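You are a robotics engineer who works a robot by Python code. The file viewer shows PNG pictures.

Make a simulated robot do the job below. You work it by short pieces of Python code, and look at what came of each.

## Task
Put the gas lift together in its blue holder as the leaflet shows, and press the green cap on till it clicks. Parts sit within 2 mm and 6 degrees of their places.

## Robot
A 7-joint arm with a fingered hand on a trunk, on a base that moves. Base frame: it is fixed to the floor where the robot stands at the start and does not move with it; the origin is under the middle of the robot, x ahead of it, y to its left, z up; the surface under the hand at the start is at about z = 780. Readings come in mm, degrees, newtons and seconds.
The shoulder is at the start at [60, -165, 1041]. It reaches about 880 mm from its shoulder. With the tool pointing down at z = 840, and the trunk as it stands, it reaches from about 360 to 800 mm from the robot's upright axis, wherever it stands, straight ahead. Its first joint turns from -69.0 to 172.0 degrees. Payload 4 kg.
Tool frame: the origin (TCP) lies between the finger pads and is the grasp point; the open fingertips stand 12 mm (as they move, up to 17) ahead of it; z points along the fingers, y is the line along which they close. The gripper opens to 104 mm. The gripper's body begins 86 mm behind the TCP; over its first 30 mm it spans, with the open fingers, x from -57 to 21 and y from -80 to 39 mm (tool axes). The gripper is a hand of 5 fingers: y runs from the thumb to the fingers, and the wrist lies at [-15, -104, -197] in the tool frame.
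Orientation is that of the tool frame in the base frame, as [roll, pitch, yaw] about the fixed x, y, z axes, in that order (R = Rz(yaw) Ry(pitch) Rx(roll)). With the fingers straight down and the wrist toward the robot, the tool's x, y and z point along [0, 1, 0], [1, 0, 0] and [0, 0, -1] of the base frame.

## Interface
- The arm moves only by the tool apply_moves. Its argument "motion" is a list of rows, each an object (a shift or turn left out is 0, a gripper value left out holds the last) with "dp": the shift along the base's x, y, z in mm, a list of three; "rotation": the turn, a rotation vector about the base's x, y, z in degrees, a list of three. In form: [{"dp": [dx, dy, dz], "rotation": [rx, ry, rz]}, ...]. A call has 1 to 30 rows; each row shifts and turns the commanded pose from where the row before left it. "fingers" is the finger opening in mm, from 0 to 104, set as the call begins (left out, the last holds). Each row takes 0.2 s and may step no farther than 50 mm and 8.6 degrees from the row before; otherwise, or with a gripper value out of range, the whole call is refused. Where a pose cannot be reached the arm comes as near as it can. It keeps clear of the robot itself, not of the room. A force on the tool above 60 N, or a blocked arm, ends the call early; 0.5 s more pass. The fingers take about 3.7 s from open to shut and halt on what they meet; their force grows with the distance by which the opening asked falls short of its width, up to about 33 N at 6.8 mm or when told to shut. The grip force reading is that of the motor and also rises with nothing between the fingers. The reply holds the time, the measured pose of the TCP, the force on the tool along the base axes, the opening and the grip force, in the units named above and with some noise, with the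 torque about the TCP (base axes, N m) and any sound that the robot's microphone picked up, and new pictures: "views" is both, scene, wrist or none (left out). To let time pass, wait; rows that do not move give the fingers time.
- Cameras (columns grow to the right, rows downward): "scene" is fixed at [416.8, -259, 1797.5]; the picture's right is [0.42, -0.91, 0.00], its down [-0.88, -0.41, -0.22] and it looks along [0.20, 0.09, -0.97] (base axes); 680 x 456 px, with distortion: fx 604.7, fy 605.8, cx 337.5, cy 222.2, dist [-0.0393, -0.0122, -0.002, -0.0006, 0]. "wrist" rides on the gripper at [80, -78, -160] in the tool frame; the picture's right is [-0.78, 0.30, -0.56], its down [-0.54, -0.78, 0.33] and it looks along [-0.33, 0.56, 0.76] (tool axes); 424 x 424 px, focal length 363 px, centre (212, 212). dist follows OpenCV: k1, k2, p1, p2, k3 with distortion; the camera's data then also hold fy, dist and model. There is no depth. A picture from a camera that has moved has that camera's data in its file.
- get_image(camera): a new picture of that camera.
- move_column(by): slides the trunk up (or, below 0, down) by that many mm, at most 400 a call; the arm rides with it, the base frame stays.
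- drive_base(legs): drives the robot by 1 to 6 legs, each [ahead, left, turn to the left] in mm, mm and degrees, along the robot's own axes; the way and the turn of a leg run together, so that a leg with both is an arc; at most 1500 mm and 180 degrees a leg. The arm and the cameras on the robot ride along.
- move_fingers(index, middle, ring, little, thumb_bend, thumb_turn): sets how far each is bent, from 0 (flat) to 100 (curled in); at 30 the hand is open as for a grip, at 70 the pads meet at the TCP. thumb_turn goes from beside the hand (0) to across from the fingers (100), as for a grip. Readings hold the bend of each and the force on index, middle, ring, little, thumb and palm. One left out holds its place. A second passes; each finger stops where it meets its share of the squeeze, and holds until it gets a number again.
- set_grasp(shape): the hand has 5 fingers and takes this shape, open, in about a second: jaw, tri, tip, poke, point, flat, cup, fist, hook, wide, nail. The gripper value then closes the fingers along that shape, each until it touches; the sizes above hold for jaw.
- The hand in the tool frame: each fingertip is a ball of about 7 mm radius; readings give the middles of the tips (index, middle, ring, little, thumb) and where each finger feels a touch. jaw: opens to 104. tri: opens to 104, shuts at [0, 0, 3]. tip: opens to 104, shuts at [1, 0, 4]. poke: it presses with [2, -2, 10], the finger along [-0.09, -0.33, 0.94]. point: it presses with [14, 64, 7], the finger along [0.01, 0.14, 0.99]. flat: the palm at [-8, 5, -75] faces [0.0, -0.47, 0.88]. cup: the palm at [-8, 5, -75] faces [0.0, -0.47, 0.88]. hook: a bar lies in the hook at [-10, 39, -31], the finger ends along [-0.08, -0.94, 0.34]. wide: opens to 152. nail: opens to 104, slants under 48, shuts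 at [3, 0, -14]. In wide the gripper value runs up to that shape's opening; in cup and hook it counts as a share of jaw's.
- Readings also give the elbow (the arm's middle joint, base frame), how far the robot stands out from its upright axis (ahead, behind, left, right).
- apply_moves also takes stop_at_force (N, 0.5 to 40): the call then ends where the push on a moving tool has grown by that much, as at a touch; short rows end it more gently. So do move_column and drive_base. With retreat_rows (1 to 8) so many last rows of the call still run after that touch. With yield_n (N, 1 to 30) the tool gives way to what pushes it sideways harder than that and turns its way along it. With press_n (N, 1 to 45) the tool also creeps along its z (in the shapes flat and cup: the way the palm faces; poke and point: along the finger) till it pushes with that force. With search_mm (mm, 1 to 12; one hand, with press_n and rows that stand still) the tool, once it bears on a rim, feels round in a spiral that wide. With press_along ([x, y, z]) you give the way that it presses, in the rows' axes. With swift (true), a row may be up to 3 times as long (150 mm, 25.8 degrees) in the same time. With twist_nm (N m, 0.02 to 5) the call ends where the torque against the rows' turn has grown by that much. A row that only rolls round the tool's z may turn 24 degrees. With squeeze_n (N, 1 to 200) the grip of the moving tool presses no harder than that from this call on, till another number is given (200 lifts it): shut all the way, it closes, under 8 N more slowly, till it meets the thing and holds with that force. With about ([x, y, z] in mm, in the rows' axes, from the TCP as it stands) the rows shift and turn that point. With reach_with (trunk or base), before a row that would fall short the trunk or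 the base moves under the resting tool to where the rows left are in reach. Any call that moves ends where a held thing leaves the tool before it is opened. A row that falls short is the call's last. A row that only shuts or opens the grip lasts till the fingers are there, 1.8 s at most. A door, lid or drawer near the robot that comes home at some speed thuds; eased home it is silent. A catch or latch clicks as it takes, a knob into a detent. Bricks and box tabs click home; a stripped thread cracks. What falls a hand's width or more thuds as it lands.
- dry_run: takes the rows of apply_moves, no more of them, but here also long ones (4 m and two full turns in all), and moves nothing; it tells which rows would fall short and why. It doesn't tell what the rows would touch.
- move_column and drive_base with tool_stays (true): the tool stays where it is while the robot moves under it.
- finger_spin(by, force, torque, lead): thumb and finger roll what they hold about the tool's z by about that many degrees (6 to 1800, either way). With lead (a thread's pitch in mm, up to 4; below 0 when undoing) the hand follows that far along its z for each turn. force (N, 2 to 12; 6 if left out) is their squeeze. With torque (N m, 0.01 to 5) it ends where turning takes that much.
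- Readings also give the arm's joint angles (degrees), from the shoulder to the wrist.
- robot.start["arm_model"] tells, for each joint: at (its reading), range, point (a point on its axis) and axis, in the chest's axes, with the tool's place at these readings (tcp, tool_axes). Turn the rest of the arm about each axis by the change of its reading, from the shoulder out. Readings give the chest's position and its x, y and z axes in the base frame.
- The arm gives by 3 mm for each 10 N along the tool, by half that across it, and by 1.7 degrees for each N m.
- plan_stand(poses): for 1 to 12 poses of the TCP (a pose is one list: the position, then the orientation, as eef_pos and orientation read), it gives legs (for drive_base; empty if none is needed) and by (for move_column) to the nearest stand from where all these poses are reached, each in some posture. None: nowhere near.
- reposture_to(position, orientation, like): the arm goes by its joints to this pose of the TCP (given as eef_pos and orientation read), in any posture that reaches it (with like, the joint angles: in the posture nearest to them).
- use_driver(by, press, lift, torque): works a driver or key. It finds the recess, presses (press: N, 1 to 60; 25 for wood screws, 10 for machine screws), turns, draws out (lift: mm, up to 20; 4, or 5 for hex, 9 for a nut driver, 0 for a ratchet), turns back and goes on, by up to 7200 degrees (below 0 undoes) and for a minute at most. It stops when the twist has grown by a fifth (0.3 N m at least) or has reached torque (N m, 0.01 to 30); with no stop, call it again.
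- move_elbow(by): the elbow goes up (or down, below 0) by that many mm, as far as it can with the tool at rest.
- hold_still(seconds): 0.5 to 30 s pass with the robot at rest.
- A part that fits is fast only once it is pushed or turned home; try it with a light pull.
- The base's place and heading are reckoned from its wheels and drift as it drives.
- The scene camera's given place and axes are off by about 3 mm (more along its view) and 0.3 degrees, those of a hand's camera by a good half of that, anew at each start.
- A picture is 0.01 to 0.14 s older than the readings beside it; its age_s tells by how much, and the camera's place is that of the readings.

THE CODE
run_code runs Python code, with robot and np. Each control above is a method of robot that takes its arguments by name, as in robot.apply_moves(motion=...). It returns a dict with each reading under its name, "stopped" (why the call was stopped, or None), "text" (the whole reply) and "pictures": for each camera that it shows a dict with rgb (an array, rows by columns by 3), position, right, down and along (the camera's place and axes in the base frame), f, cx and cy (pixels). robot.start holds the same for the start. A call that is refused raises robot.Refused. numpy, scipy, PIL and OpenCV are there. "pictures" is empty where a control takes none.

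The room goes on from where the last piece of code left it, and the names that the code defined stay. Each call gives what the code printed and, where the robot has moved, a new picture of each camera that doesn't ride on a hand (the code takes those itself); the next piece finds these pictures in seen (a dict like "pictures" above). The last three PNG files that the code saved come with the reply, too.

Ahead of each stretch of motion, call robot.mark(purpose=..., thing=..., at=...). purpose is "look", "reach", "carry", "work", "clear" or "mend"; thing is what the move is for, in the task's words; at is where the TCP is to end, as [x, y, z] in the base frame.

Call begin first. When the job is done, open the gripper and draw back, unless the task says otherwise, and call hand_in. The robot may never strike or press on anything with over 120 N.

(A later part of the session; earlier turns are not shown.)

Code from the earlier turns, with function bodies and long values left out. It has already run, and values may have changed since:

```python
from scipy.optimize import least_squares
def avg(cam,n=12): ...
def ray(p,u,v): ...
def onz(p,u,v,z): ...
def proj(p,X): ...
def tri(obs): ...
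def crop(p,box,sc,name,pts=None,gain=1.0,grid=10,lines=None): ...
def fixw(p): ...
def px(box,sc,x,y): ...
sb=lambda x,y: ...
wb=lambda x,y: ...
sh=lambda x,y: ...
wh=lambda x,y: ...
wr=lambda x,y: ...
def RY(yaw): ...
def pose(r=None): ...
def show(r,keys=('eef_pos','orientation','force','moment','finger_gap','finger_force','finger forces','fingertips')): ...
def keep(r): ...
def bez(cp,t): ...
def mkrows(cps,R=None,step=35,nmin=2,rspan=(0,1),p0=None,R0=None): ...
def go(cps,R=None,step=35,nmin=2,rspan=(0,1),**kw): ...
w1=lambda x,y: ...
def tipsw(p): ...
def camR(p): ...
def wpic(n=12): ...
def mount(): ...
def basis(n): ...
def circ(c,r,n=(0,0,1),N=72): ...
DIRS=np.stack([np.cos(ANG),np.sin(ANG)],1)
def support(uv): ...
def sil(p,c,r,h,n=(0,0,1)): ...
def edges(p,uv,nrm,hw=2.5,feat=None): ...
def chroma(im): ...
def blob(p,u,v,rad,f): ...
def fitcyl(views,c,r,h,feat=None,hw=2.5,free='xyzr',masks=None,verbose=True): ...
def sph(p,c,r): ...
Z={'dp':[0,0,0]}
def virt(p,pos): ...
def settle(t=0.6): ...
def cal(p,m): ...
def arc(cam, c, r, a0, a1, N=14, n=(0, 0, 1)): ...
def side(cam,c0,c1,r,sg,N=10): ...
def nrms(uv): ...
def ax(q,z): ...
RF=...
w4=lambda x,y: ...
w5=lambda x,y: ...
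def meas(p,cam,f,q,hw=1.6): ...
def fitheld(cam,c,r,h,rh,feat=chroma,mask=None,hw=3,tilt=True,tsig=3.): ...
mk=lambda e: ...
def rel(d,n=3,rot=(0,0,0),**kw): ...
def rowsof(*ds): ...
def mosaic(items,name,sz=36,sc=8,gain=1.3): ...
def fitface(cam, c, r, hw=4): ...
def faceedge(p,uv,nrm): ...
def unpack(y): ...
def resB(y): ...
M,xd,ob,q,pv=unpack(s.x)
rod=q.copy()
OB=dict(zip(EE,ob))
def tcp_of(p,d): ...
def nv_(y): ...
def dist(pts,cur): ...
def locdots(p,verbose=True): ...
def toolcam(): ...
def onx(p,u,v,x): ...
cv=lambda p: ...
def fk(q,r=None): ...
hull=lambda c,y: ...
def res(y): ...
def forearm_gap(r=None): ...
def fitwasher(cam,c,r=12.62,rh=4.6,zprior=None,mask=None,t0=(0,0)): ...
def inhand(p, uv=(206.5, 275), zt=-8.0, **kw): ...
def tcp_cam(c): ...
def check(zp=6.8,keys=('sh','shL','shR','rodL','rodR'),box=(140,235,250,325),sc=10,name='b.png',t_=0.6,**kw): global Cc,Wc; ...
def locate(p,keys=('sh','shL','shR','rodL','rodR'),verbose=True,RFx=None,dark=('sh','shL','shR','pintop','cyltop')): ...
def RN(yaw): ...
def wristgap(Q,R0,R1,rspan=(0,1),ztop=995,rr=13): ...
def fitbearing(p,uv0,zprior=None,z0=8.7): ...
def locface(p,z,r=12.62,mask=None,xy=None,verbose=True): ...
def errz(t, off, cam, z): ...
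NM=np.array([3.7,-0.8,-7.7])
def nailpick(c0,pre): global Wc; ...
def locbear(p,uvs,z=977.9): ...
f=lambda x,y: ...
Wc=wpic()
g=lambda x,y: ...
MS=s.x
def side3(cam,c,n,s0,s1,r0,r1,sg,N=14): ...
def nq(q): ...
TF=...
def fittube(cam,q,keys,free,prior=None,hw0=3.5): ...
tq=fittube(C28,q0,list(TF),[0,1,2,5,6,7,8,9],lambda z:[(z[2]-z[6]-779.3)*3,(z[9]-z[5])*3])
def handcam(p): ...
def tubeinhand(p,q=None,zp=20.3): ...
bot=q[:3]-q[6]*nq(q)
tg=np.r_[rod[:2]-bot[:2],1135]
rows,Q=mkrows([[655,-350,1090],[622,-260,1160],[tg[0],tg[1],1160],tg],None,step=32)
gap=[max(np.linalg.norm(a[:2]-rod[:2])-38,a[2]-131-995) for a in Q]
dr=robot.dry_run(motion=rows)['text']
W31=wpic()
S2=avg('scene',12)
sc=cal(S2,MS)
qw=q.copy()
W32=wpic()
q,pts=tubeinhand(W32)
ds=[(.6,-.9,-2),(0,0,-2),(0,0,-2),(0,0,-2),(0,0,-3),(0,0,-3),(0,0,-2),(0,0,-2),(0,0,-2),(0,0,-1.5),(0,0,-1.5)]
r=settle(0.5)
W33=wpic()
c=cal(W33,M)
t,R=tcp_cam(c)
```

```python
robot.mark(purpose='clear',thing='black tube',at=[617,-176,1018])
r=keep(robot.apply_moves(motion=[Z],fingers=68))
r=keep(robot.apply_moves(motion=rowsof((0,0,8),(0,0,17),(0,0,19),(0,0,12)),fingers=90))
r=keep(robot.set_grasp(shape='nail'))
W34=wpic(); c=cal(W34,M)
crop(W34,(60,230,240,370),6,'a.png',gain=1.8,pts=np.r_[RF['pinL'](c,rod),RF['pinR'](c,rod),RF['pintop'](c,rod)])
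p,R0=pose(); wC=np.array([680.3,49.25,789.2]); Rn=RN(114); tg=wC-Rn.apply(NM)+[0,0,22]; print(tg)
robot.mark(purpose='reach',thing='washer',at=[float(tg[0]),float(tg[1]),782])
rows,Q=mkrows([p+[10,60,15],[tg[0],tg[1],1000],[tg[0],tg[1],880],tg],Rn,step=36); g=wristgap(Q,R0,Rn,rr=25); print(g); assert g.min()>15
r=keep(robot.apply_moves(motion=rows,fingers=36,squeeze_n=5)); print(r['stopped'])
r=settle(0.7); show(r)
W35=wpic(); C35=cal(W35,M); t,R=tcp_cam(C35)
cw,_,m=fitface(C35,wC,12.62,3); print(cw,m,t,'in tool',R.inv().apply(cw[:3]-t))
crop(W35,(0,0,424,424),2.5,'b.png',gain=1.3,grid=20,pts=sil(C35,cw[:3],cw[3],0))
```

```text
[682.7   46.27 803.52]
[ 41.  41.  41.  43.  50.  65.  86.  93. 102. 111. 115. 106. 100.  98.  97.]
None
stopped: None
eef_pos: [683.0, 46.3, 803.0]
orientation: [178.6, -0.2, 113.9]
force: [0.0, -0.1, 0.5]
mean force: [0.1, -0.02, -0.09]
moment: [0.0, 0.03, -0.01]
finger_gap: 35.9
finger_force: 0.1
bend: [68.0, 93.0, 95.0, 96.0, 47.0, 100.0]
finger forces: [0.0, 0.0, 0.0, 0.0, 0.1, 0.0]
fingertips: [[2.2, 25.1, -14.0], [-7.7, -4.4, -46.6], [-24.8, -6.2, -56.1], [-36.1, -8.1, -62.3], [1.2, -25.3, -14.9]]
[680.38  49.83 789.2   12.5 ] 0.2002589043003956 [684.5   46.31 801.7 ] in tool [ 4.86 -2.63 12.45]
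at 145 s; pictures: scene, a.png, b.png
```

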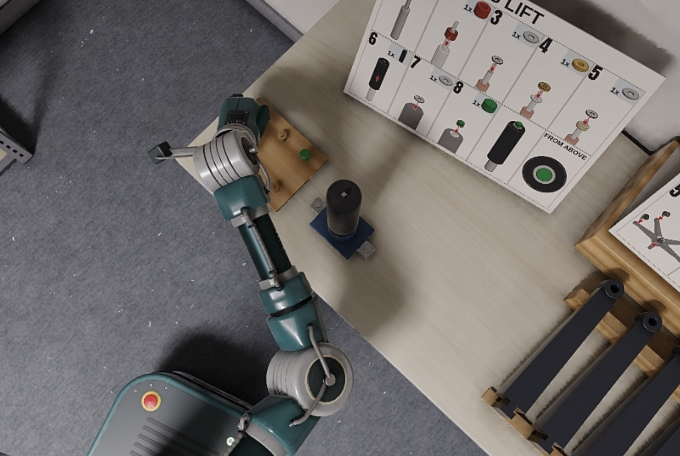

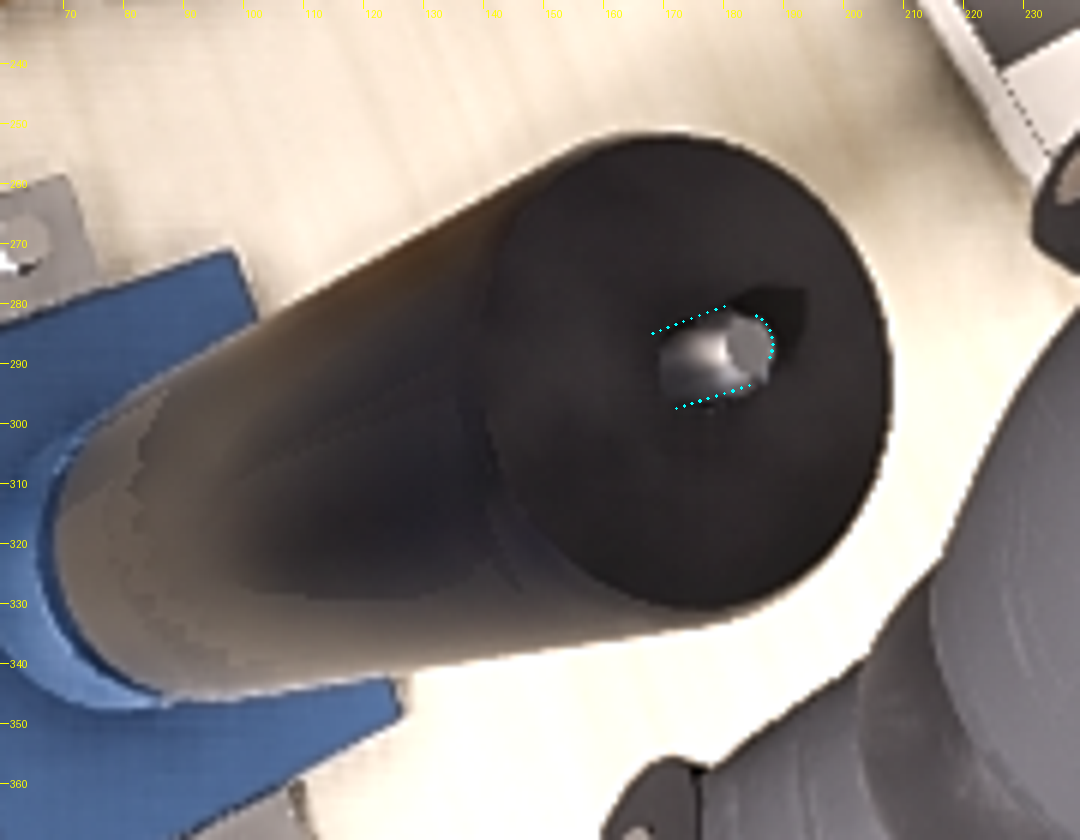

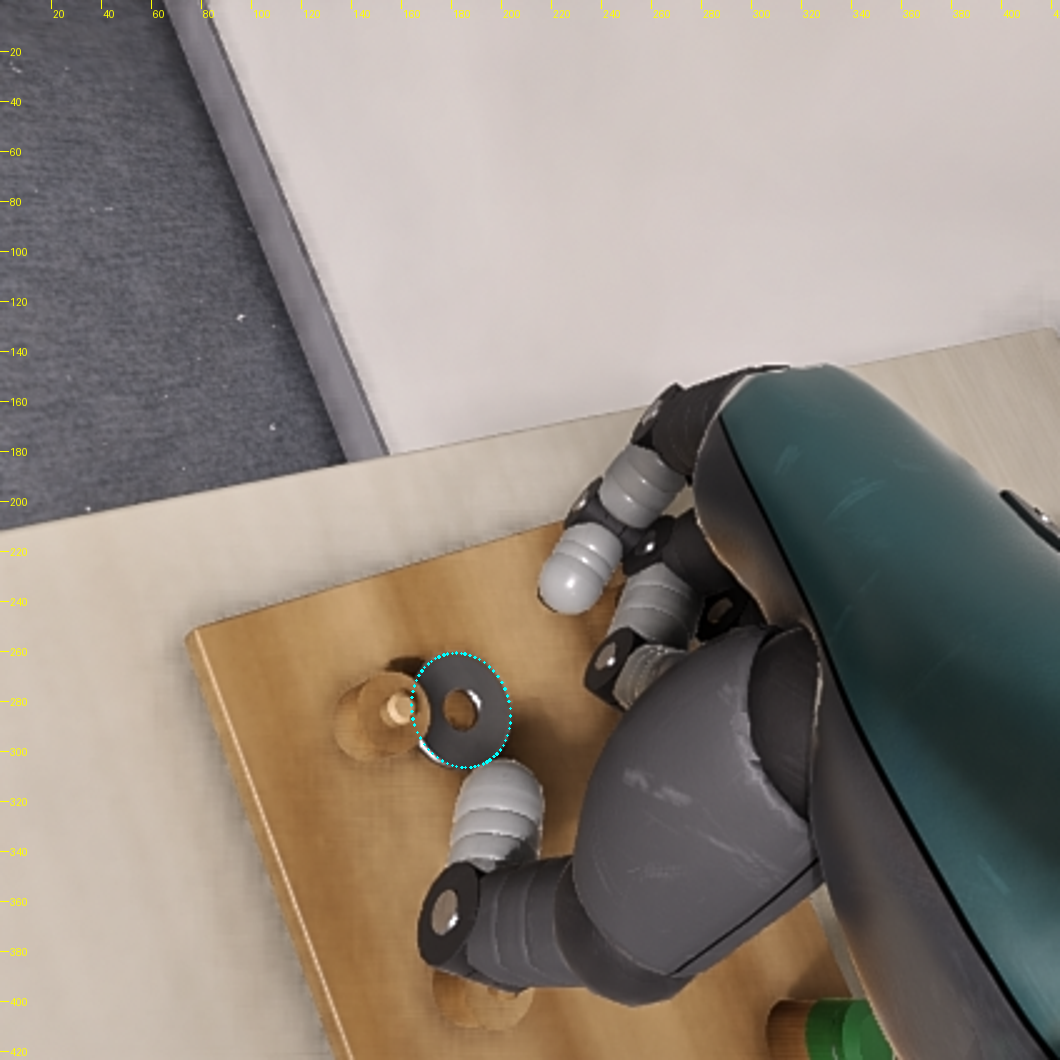

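```python
r=keep(robot.apply_moves(motion=rowsof((-.5,.1,-5),(-.35,.07,-7),(0,0,-5)),stop_at_force=2.5)); print(r['stopped'])
assert r['stopped'] is None
def nailpick(pre,mask):
    global Wc
    r=keep(robot.apply_moves(motion=rowsof(*pre)+[Z]*6,press_n=3,press_along=[0,0,-1])); show(r)
    Wc=wpic()
    x,pts=inhand(Wc,zprior=7.5,mask=mask); it=Wc['R'].inv().apply(x[:3]); print('in tool',it)
    ff=r['finger forces']
    if ff[0]>0.5 and ff[4]>0.5 and max(ff[1:4])<0.4 and abs(it[0]-3.7)<1.3 and abs(it[1]+0.8)<2.5:
        r=keep(robot.apply_moves(motion=[Z]*3,fingers=0,squeeze_n=5,press_n=3,press_along=[0,0,-1])); show(r)
        Wc=wpic(); x,pts=inhand(Wc,zprior=7.5)
    crop(Wc,(150,215,270,345),8,'b.png',gain=1.4,pts=pts)
nailpick([(0,0,-1)],lambda e:(e[:,1]<300)&((e[:,0]>196)|(e[:,1]<256)))
```

```text
None
stopped: None
eef_pos: [682.8, 46.2, 780.8]
orientation: [178.5, -0.2, 113.9]
force: [0.3, -0.4, 3.2]
mean force: [-0.23, 0.01, 1.76]
moment: [-0.01, 0.09, 0.03]
finger_gap: 36.1
finger_force: 0.0
bend: [68.0, 93.0, 95.0, 96.0, 48.0, 100.0]
finger forces: [0.3, 0.0, 0.1, 0.0, 3.7, 0.0]
fingertips: [[2.2, 25.1, -14.0], [-7.7, -4.4, -46.6], [-24.8, -6.2, -56.1], [-36.1, -8.1, -62.3], [0.8, -25.0, -15.9]]
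touch: [-, -, -, -, [-2.6, -26.3, -7.9]]
joints allow a turn about the tool's z of: [100.0, -70.0]
washer [-2.47  3.21  7.5  -0.18 -0.36] hole r 4.8 res 0.11 44
in tool [ 3.97 -0.76 -7.51]
at 148 s; pictures: scene, b.png
```

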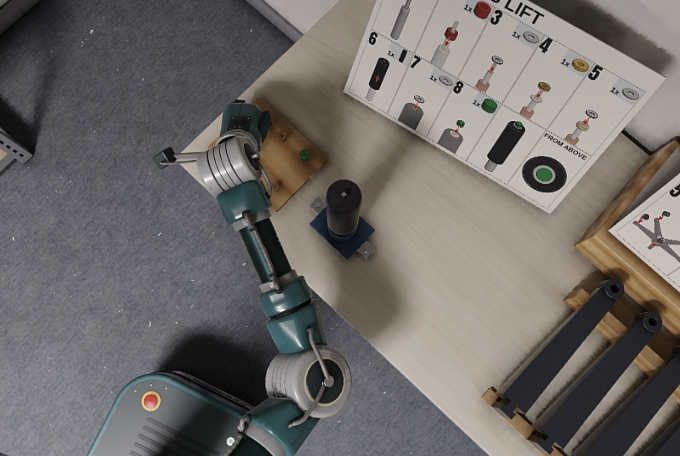

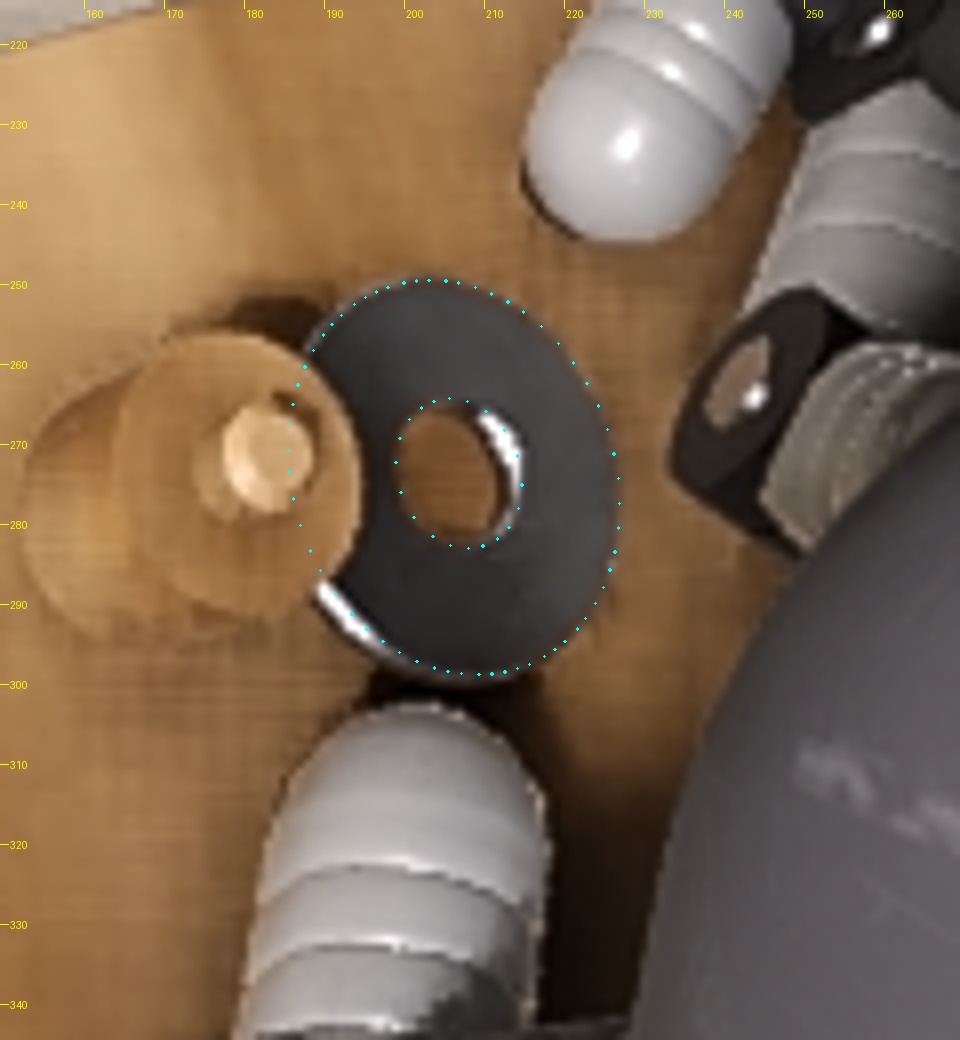

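```python
_,R=pose(); d=R.apply([0,1.2,0]); d[2]=0
r=keep(robot.apply_moves(motion=rowsof(d)+[Z]*3,fingers=0,squeeze_n=5,press_n=3,press_along=[0,0,-1])); show(r)
Wc=wpic(); crop(Wc,(150,215,270,345),6,'a.png',gain=1.4)
if 18<r['finger_gap']<21.5 and r['finger_force']>4:
    robot.mark(purpose='carry',thing='washer',at=[620,-180,979])
    r=keep(robot.apply_moves(motion=rowsof((1.3,-.8,3),(0,0,8),(0,0,8),(0,0,8)))); print(r['finger_gap'],r['finger forces'],r.get('touch'))
    Wc=wpic(); x,pts=inhand(Wc,zprior=6.8); off=x[:3].copy()
    crop(Wc,(150,215,270,345),6,'b.png',gain=1.3,pts=pts)
```

```text
stopped: None
eef_pos: [684.6, 47.6, 782.3]
orientation: [178.5, -0.2, 113.9]
force: [-1.4, -0.5, 2.8]
mean force: [-0.17, -0.59, 3.35]
moment: [0.01, 0.05, 0.0]
finger_gap: 19.9
finger_force: 5.5
bend: [73.0, 94.0, 97.0, 98.0, 50.0, 100.0]
finger forces: [6.4, 0.0, 0.0, 0.0, 7.8, 0.0]
fingertips: [[3.1, 16.6, -13.7], [-8.0, -4.3, -48.5], [-25.2, -6.8, -58.1], [-36.2, -8.0, -64.4], [2.3, -20.5, -15.0]]
touch: [[0.2, 11.4, -8.8], -, -, -, [0.1, -15.0, -6.7]]
joints allow a turn about the tool's z of: [100.0, -70.0]
19.4 [5.4, 0.1, 0.0, 0.0, 5.5, 0.0] [[1.3, 11.9, -8.3], None, None, None, [-0.3, -13.7, -7.5]]
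washer [-3.39  3.46  6.78 -1.92 -0.01] hole r 4.62 res 0.17 37
at 150 s; pictures: scene, a.png, b.png
```

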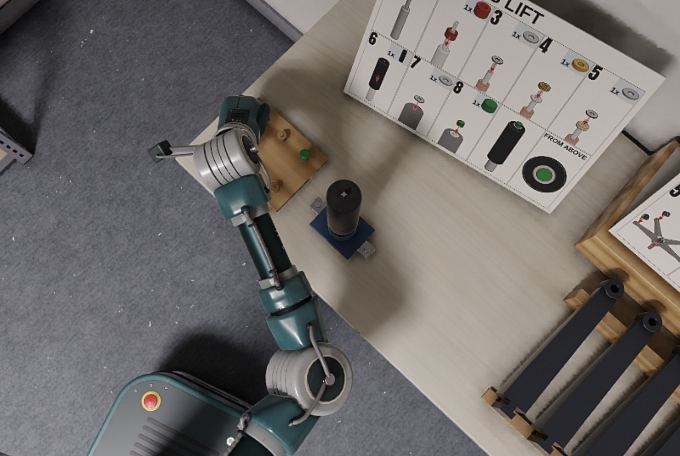

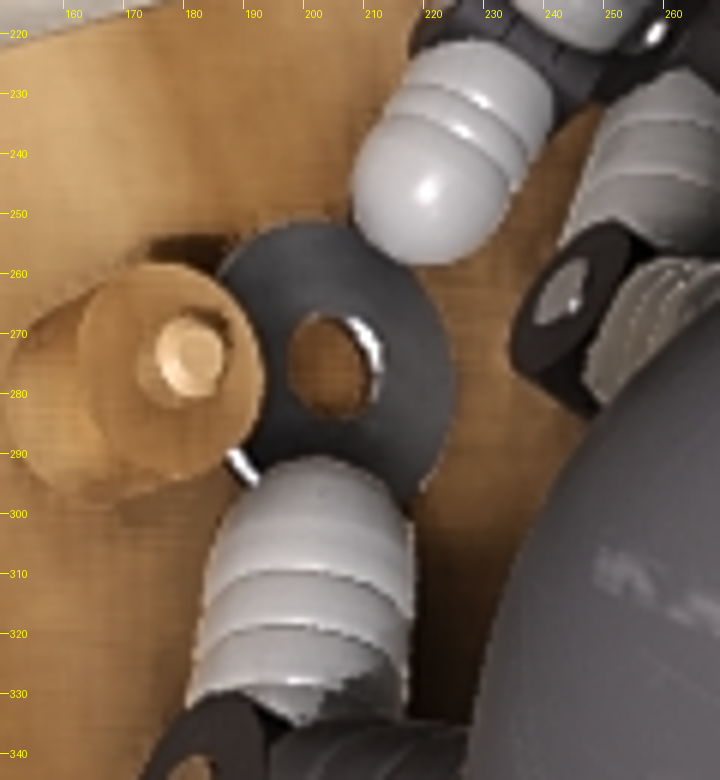

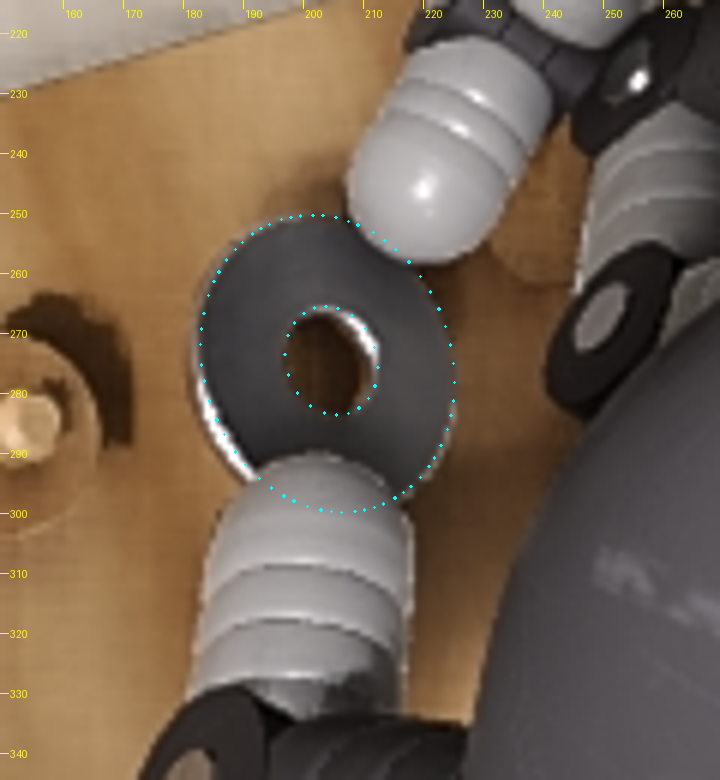

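```python
tg=np.r_[rod[:2]-off[:2],994.]; print(tg); p,R0=pose()
rows,Q=mkrows([[p[0],p[1],990],[650,-80,1050],[tg[0],tg[1],1050],tg],None,step=36); g=wristgap(Q,R0,R0,rr=25); print(g); assert g.min()>12
r=keep(robot.apply_moves(motion=rows)); print(r['stopped'])
r=settle(0.7); show(r)
Wc=wpic(); x,pts=inhand(Wc,zprior=6.8)
# the tube's top relative to the rod, from the picture taken after letting go
c34=locate(W34,('pintop',),dark=()); 
q=tq.copy(); q[:3]=onz(c34,176,291,983.5); TF['rim']=lambda c,q:arc(c,q[:3],q[8]+0.15,120,240,20,nq(q)); TF['Lt']=lambda c,q:side3(c,q[:3],nq(q),6,140,q[5],q[5],-1); TF['Rt']=lambda c,q:side3(c,q[:3],nq(q),30,140,q[5],q[5],1)
TQ=fittube(c34,q,['Lt','Rt','bot','far','near'],[0,1,2,3,4],lambda z:(z[:2]-rod[:2])*1.5)
c=cal(Wc,M)
crop(Wc,(110,215,260,345),7,'b.png',gain=1.8,pts=np.concatenate([pts]+[TF[k](c,TQ) for k in ('Lt','Rt','near','far')]+[RF['pintop'](c,rod)]))
crop(W34,(60,230,240,370),6,'a.png',gain=1.8,pts=np.concatenate([TF[k](c34,TQ) for k in ('Lt','Rt','near','far','bot','hole')]+[RF['pintop'](c34,rod)]))
```

```text
[ 619.6  -179.88  994.  ]
[ 97.  97. 100. 104. 111. 109. 101.  95.  91.  72.  58.  51.  47.  40.  30.  22.]
None
stopped: None
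eef_pos: [619.5, -180.3, 993.7]
orientation: [178.5, -0.2, 113.9]
force: [-0.8, 0.3, 0.0]
mean force: [0.24, -0.15, 0.07]
moment: [-0.01, 0.01, 0.01]
finger_gap: 19.4
finger_force: 4.7
bend: [72.0, 100.0, 100.0, 100.0, 50.0, 100.0]
finger forces: [5.5, 0.1, 0.1, 0.1, 5.3, 0.1]
fingertips: [[3.4, 15.8, -12.4], [-7.8, -2.7, -56.6], [-24.9, -6.5, -64.3], [-37.5, -6.3, -68.6], [2.3, -19.0, -14.4]]
touch: [[0.8, 11.0, -8.3], -, -, -, [0.0, -13.4, -7.4]]
washer [-3.35  3.51  6.81 -0.74  1.93] hole r 4.65 res 0.2 38
view corr [314.17   0.4    0.8 ] [-0.09 -0.28  0.05  0.03 -0.01  0.  ] 0.08
tube [ 616.04 -176.29  983.87    0.82   -0.35   24.62  151.62    4.62   23.32   24.58] 0.18
at 154 s; pictures: scene, b.png, a.png
```

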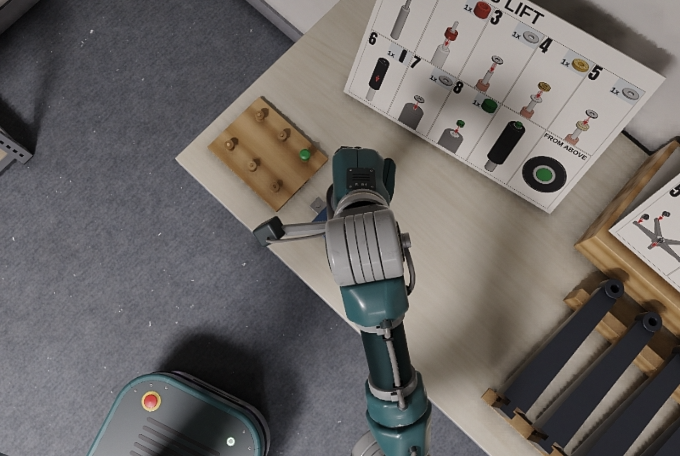

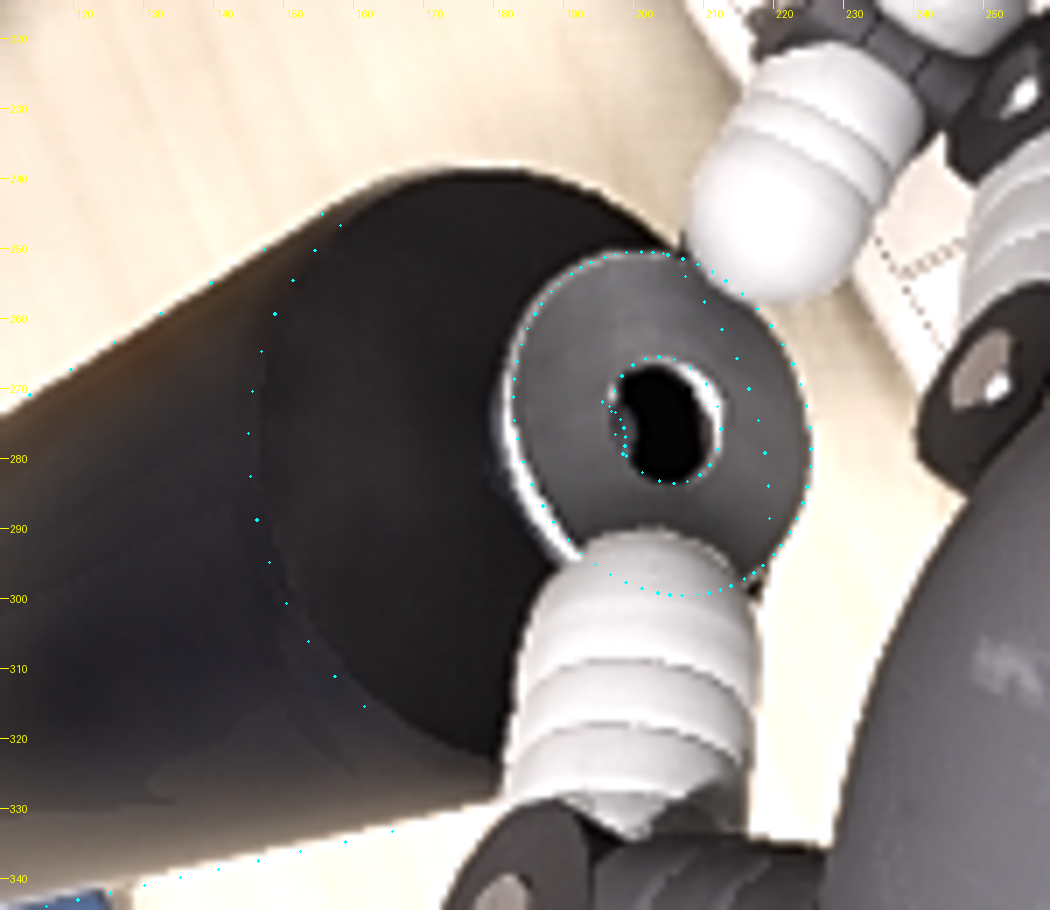

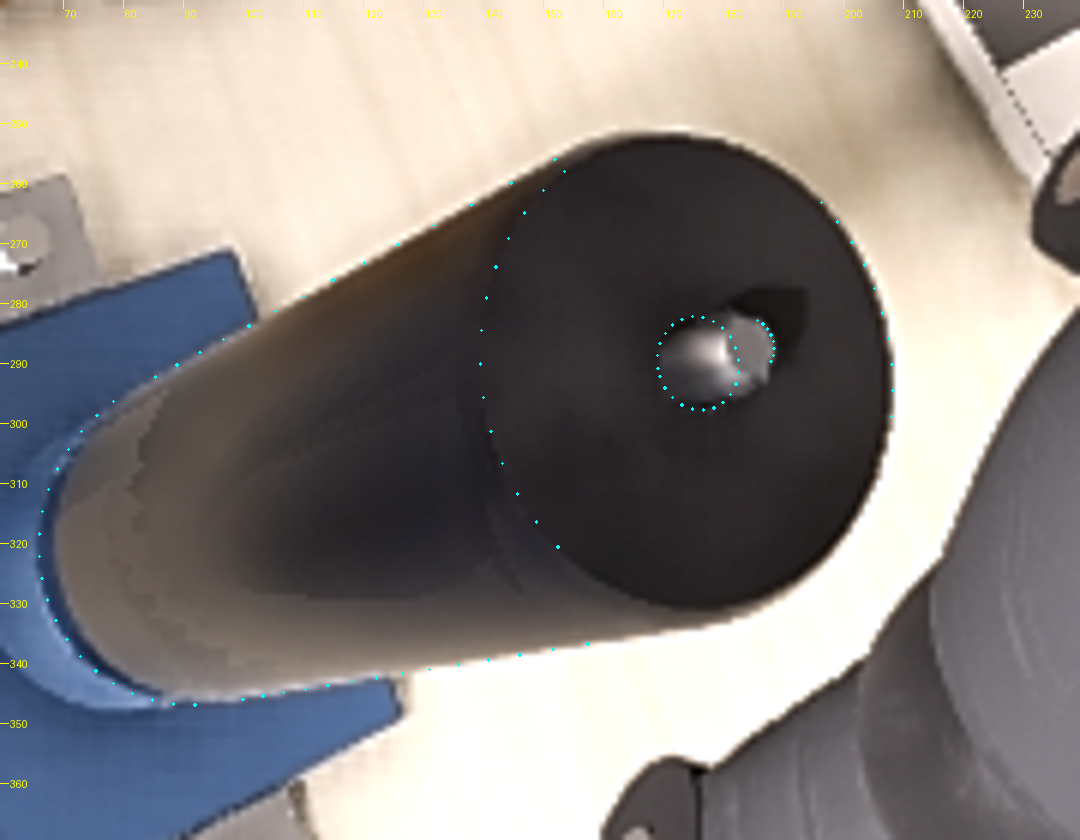

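```python
q=tq.copy(); q[:3]=TQ[:3]
TF['top']=lambda c,q:arc(c,q[:3],q[8]+0.2,-150,-115,8,nq(q))
TQ=fittube(c34,q,['Lt','Rt','far','near','hole'],[0,1,2,3,4],lambda z:np.r_[(z[:2]-rod[:2])*1.5,z[3:5]*2],hw0=1.5)
RT={k:(lambda c,r,k=k:TF[k](c,TQ)) for k in TF}; RT['pintop']=RF['pintop']
Cc=locate(Wc,('Lt','Rt','near','pintop'),RFx=RT,dark=())
t,R=tcp_cam(Cc); e=errz(t,x[:3],Cc,(t[2]+Wc['eef'][2]+994)/3-0.6); print(t,e)
crop(Wc,(130,225,240,335),9,'a.png',gain=1.8,pts=np.concatenate([RT[k](Cc,rod) for k in ('Lt','Rt','near','top','pintop')]))
if np.abs(e[:2]).max()<1.5:
    r=keep(robot.apply_moves(motion=rowsof((-e[0],-e[1],-1.5),(0,0,-1.5),(0,0,-1.3),(0,0,-1.3),(0,0,-1.5),(0,0,-2),(0,0,-2.5),(0,0,-1.8),(0,0,-1.2),(0,0,-1),(0,0,-1)),stop_at_force=1.6)); print(r['stopped'])
    r=settle(0.5); show(r)
    Wc=wpic()
    crop(Wc,(140,225,260,335),8,'b.png',gain=1.6,pts=RF['pintop'](cal(Wc,M),rod))
```

```text
tube [ 615.96 -176.28  983.88    0.26   -0.11   24.62  151.62    4.62   23.32   24.58] 0.19
view corr [1210.33    1.2    -0.8 ] [-0.59  0.48 -0.3  -0.03 -0.04  0.01] 0.17
[ 619.51 -181.24  993.98] [ 0.42 -1.49  6.39]
None
stopped: None
eef_pos: [620.5, -179.5, 978.7]
orientation: [178.5, -0.2, 113.9]
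force: [-0.7, -0.2, 0.9]
mean force: [0.22, -0.03, -0.21]
moment: [-0.02, -0.01, 0.02]
finger_gap: 19.4
finger_force: 5.2
bend: [72.0, 100.0, 100.0, 100.0, 50.0, 100.0]
finger forces: [5.6, 0.0, 0.0, 0.0, 5.6, 0.1]
fingertips: [[3.4, 15.8, -12.4], [-7.8, -2.7, -56.6], [-24.9, -6.5, -64.3], [-37.5, -6.3, -68.6], [2.3, -19.0, -14.4]]
touch: [[0.0, 10.8, -7.5], -, -, -, [0.7, -14.0, -7.0]]
at 157 s; pictures: scene, a.png, b.png
```

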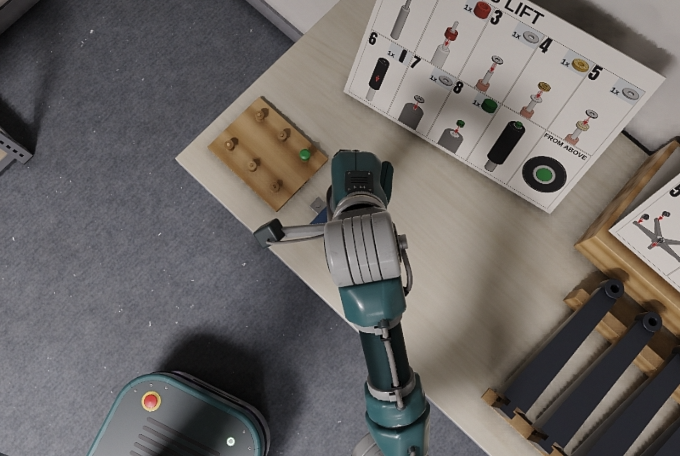

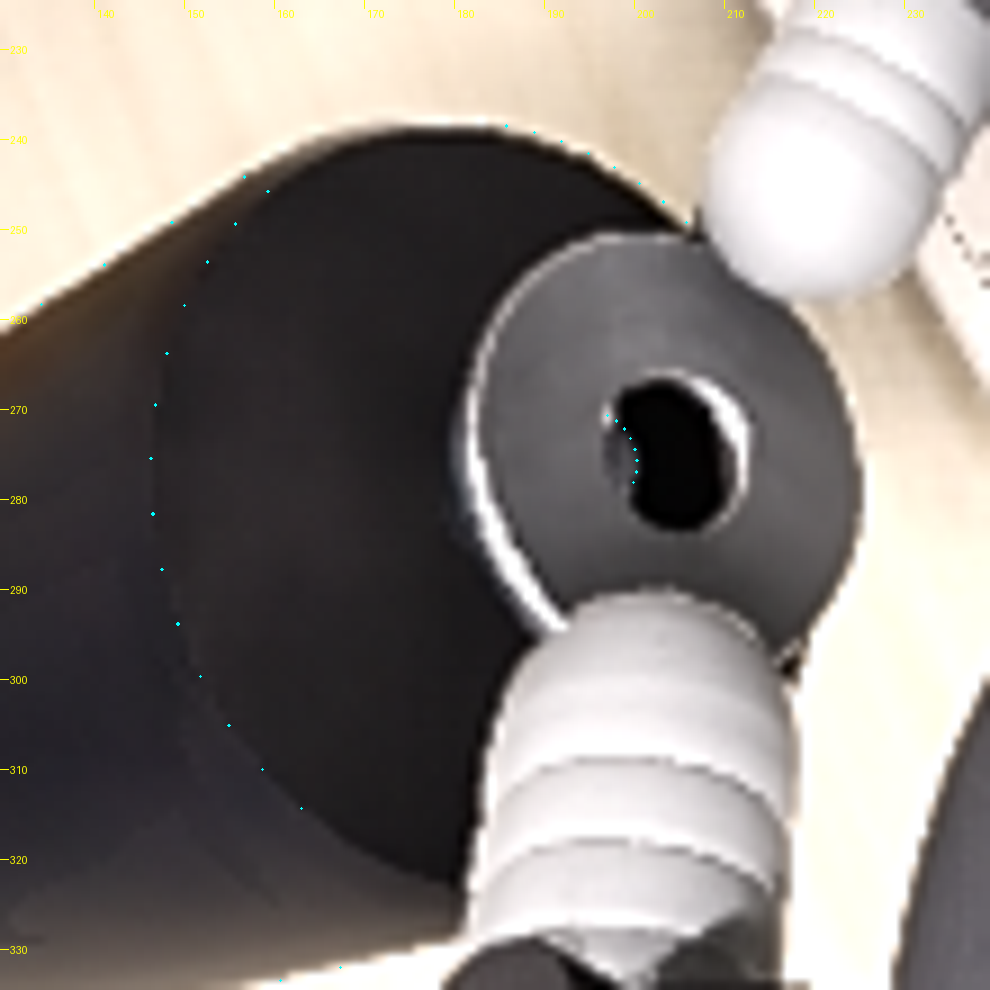

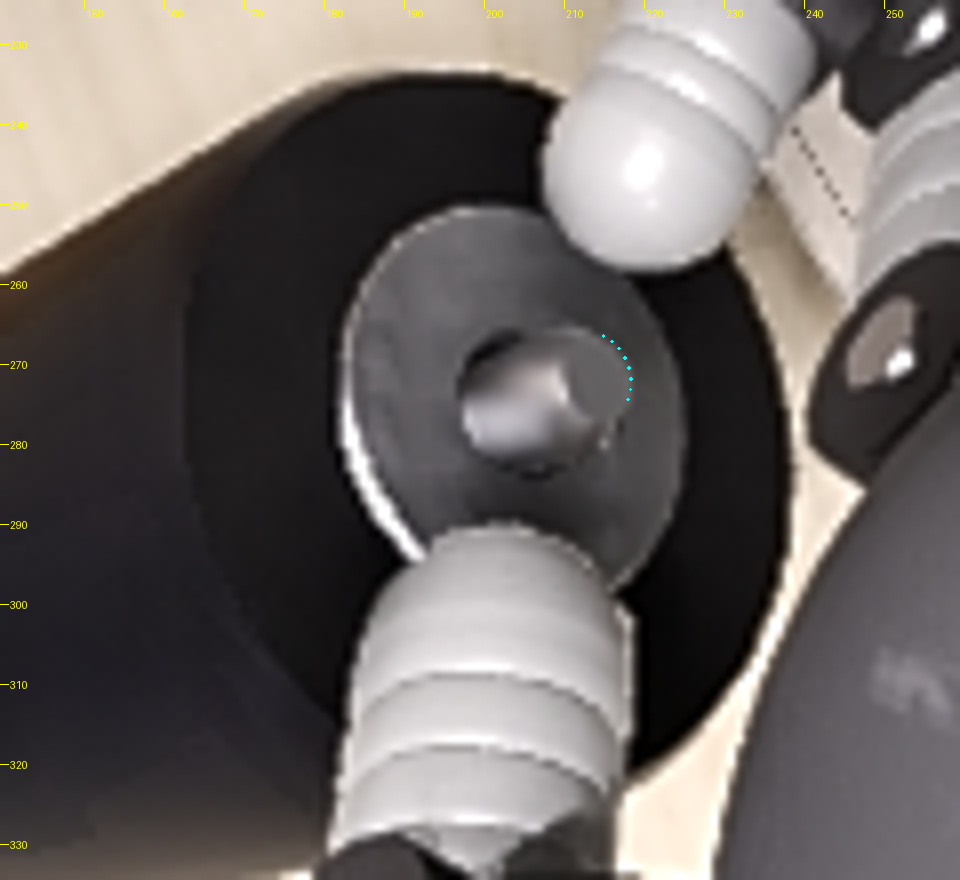

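```python
GR=OB['green'].copy(); Rn=RN(88); tg=GR[:3]-Rn.apply([4.0,-1.0,-10.2])+[0,0,13]; print(tg)
p,R0=pose(); p=p+[0,0,26]
rows,Q=mkrows([p+[10,30,25],[tg[0],tg[1]+15,1000],[tg[0],tg[1],900],tg],Rn,step=36,rspan=(0.05,0.55),p0=p); g=wristgap(Q,R0,Rn,(0.05,0.55),rr=25); print(g)
up=rowsof((0,0,5),(0,0,9),(0,0,12))
dr=robot.dry_run(motion=up+rows+rowsof((0,0,-13),(0,0,215),(-82,-110,0),(0,0,-30)))['text']; print(dr[:150])
assert g.min()>15 and dr.startswith('every')
robot.mark(purpose='clear',thing='washer',at=[620,-180,1005])
r=keep(robot.apply_moves(motion=[Z],fingers=32))
r=keep(robot.apply_moves(motion=up))
W36=wpic(); crop(W36,(110,225,240,345),7,'a.png',gain=1.6)
robot.mark(purpose='reach',thing='green cap',at=[float(tg[0]),float(tg[1]),799])
r=keep(robot.apply_moves(motion=rows,fingers=28)); print(r['stopped'])
r=settle(0.7); show(r); print(forearm_gap(),r['joint angles'])
W37=wpic(); C37=cal(W37,M); t,R=tcp_cam(C37)
xg,_=fitcyl([C37],GR[:3],GR[3],GR[4],chroma,hw=4,free='xy'); print(t,'in tool',R.inv().apply(xg[:3]-t))
crop(W37,(130,200,290,360),7,'b.png',gain=1.4,pts=sil(C37,xg[:3],xg[3],xg[4]))
```

```text
[700.57 -70.78 811.77]
[30. 31. 30. 27. 33. 46. 36. 31. 33. 33. 31. 28.]
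every row is in reach
fingertips at the last pose, as now bent (base frame): [[634.0, -178.0, 996.0], [614.0, -188.0, 1040.0], [610.0, -205.0, 1047.0]
None
stopped: None
eef_pos: [699.6, -69.2, 812.9]
orientation: [178.8, 0.2, 88.2]
force: [0.2, 0.8, -0.4]
mean force: [-0.2, 0.28, 0.03]
moment: [-0.01, 0.03, 0.02]
finger_gap: 28.2
finger_force: 0.1
bend: [71.0, 93.0, 95.0, 96.0, 50.0, 100.0]
finger forces: [0.0, 0.0, 0.0, 0.0, 0.1, 0.0]
fingertips: [[2.3, 20.2, -14.8], [-8.9, -4.0, -46.7], [-25.2, -6.8, -55.4], [-35.8, -8.0, -60.9], [2.4, -21.5, -14.9]]
(np.float64(91.28077146473787), array([ 554.31, -109.33,  996.09]), array([ 358.27, -285.41,  928.42]), array([ 589.32,  -77.89, 1008.17])) [67.1, 23.7, -58.1, 78.6, 36.4, -79.2, 45.6]
[700.96 -67.75 808.94   8.56  10.52] med res 0.31 58
[701.57 -70.95 811.75] in tool [ 3.19 -0.77  2.78]
at 163 s; pictures: scene, a.png, b.png
```

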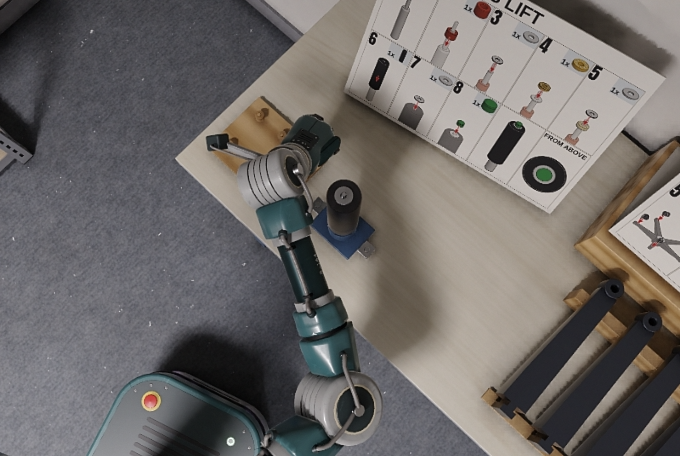

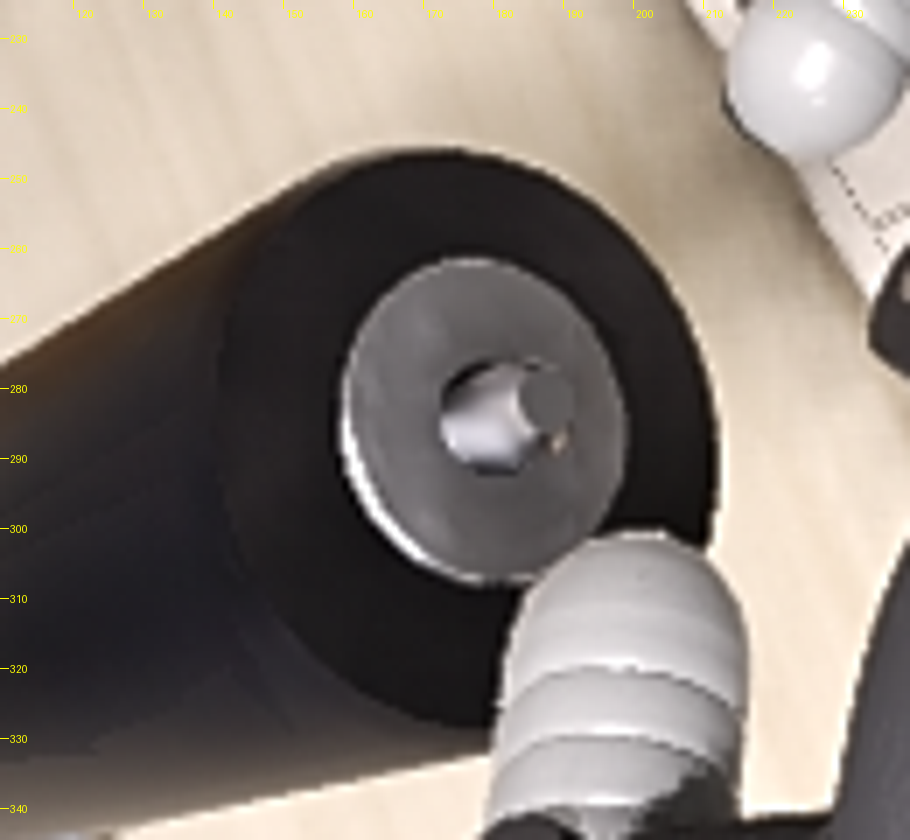

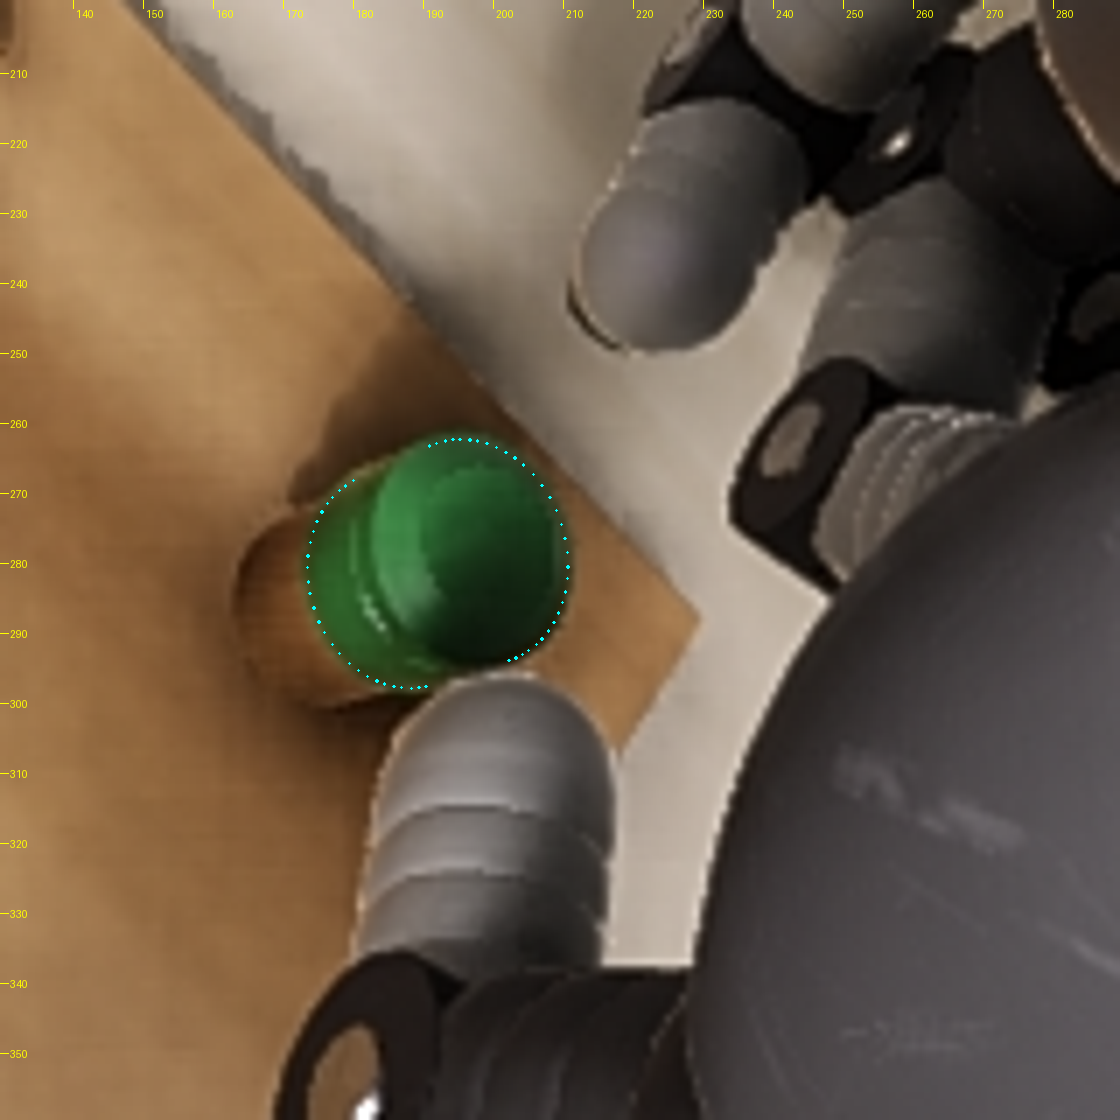

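```python
def green(im): return 255*(im[...,1]-0.5*(im[...,0]+im[...,2]))/(im.sum(-1)+30)
def capinhand(p,zp,uv=(210,273),tilt=True):
    c=handcam(p); x=np.r_[onz(c,*uv,zp),0,0]; nn=lambda x:[np.tan(np.radians(x[3])),np.tan(np.radians(x[4])),1]
    for it in range(4):
        u=sil(c,x[:3],8.65,10.4,nn(x)); e,g,ok=edges(c,u,DIRS,3.5 if it<2 else 1.5,green)
        if zp>0: ok&=~(((u[:,1]>279)&(u[:,0]>188)&(u[:,0]<220))|((u[:,1]<266)&(u[:,0]>204)))
        s=least_squares(lambda y:np.r_[((sil(c,y[:3],8.65,10.4,nn(y))-e)*DIRS).sum(1)[ok],(y[2]-zp)*3,y[3:]*(0.08 if tilt else 10)],x,loss='soft_l1',f_scale=.3); x=s.x
    print('cap',x,np.median(abs(s.fun)).round(2),ok.sum()); return x,sil(c,x[:3],8.65,10.4,nn(x))
capinhand(W37,-3.2,(197,278))
r=keep(robot.apply_moves(motion=rowsof((.5,-.6,-4),(.15,-.2,-6),(0,0,-3.2))))
r=keep(robot.apply_moves(motion=[Z],fingers=0,squeeze_n=6))
r=settle(); show(r)
W38=wpic(); x,pts=capinhand(W38,10)
crop(W38,(150,215,270,345),8,'b.png',gain=1.6,pts=pts)
```

```text
cap [ 0.11  3.17 -3.11  3.71  0.12] 0.41 57
stopped: None
eef_pos: [700.2, -70.0, 798.2]
orientation: [178.8, 0.2, 88.1]
force: [0.2, 1.0, 2.9]
mean force: [0.78, 0.0, 3.06]
moment: [0.02, 0.02, -0.01]
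finger_gap: 12.1
finger_force: 5.7
bend: [73.0, 100.0, 100.0, 100.0, 50.0, 100.0]
finger forces: [6.8, 0.1, 0.0, 0.1, 6.8, 0.0]
fingertips: [[2.8, 12.7, -13.0], [-8.2, -3.0, -57.9], [-24.8, -4.8, -64.5], [-37.4, -6.7, -70.9], [2.7, -15.1, -14.8]]
touch: [[3.2, 8.3, -10.6], -, -, -, [2.5, -10.1, -13.2]]
cap [-0.23  3.83 10.04 14.16 -1.77] 0.24 30
at 167 s; pictures: scene, b.png
```

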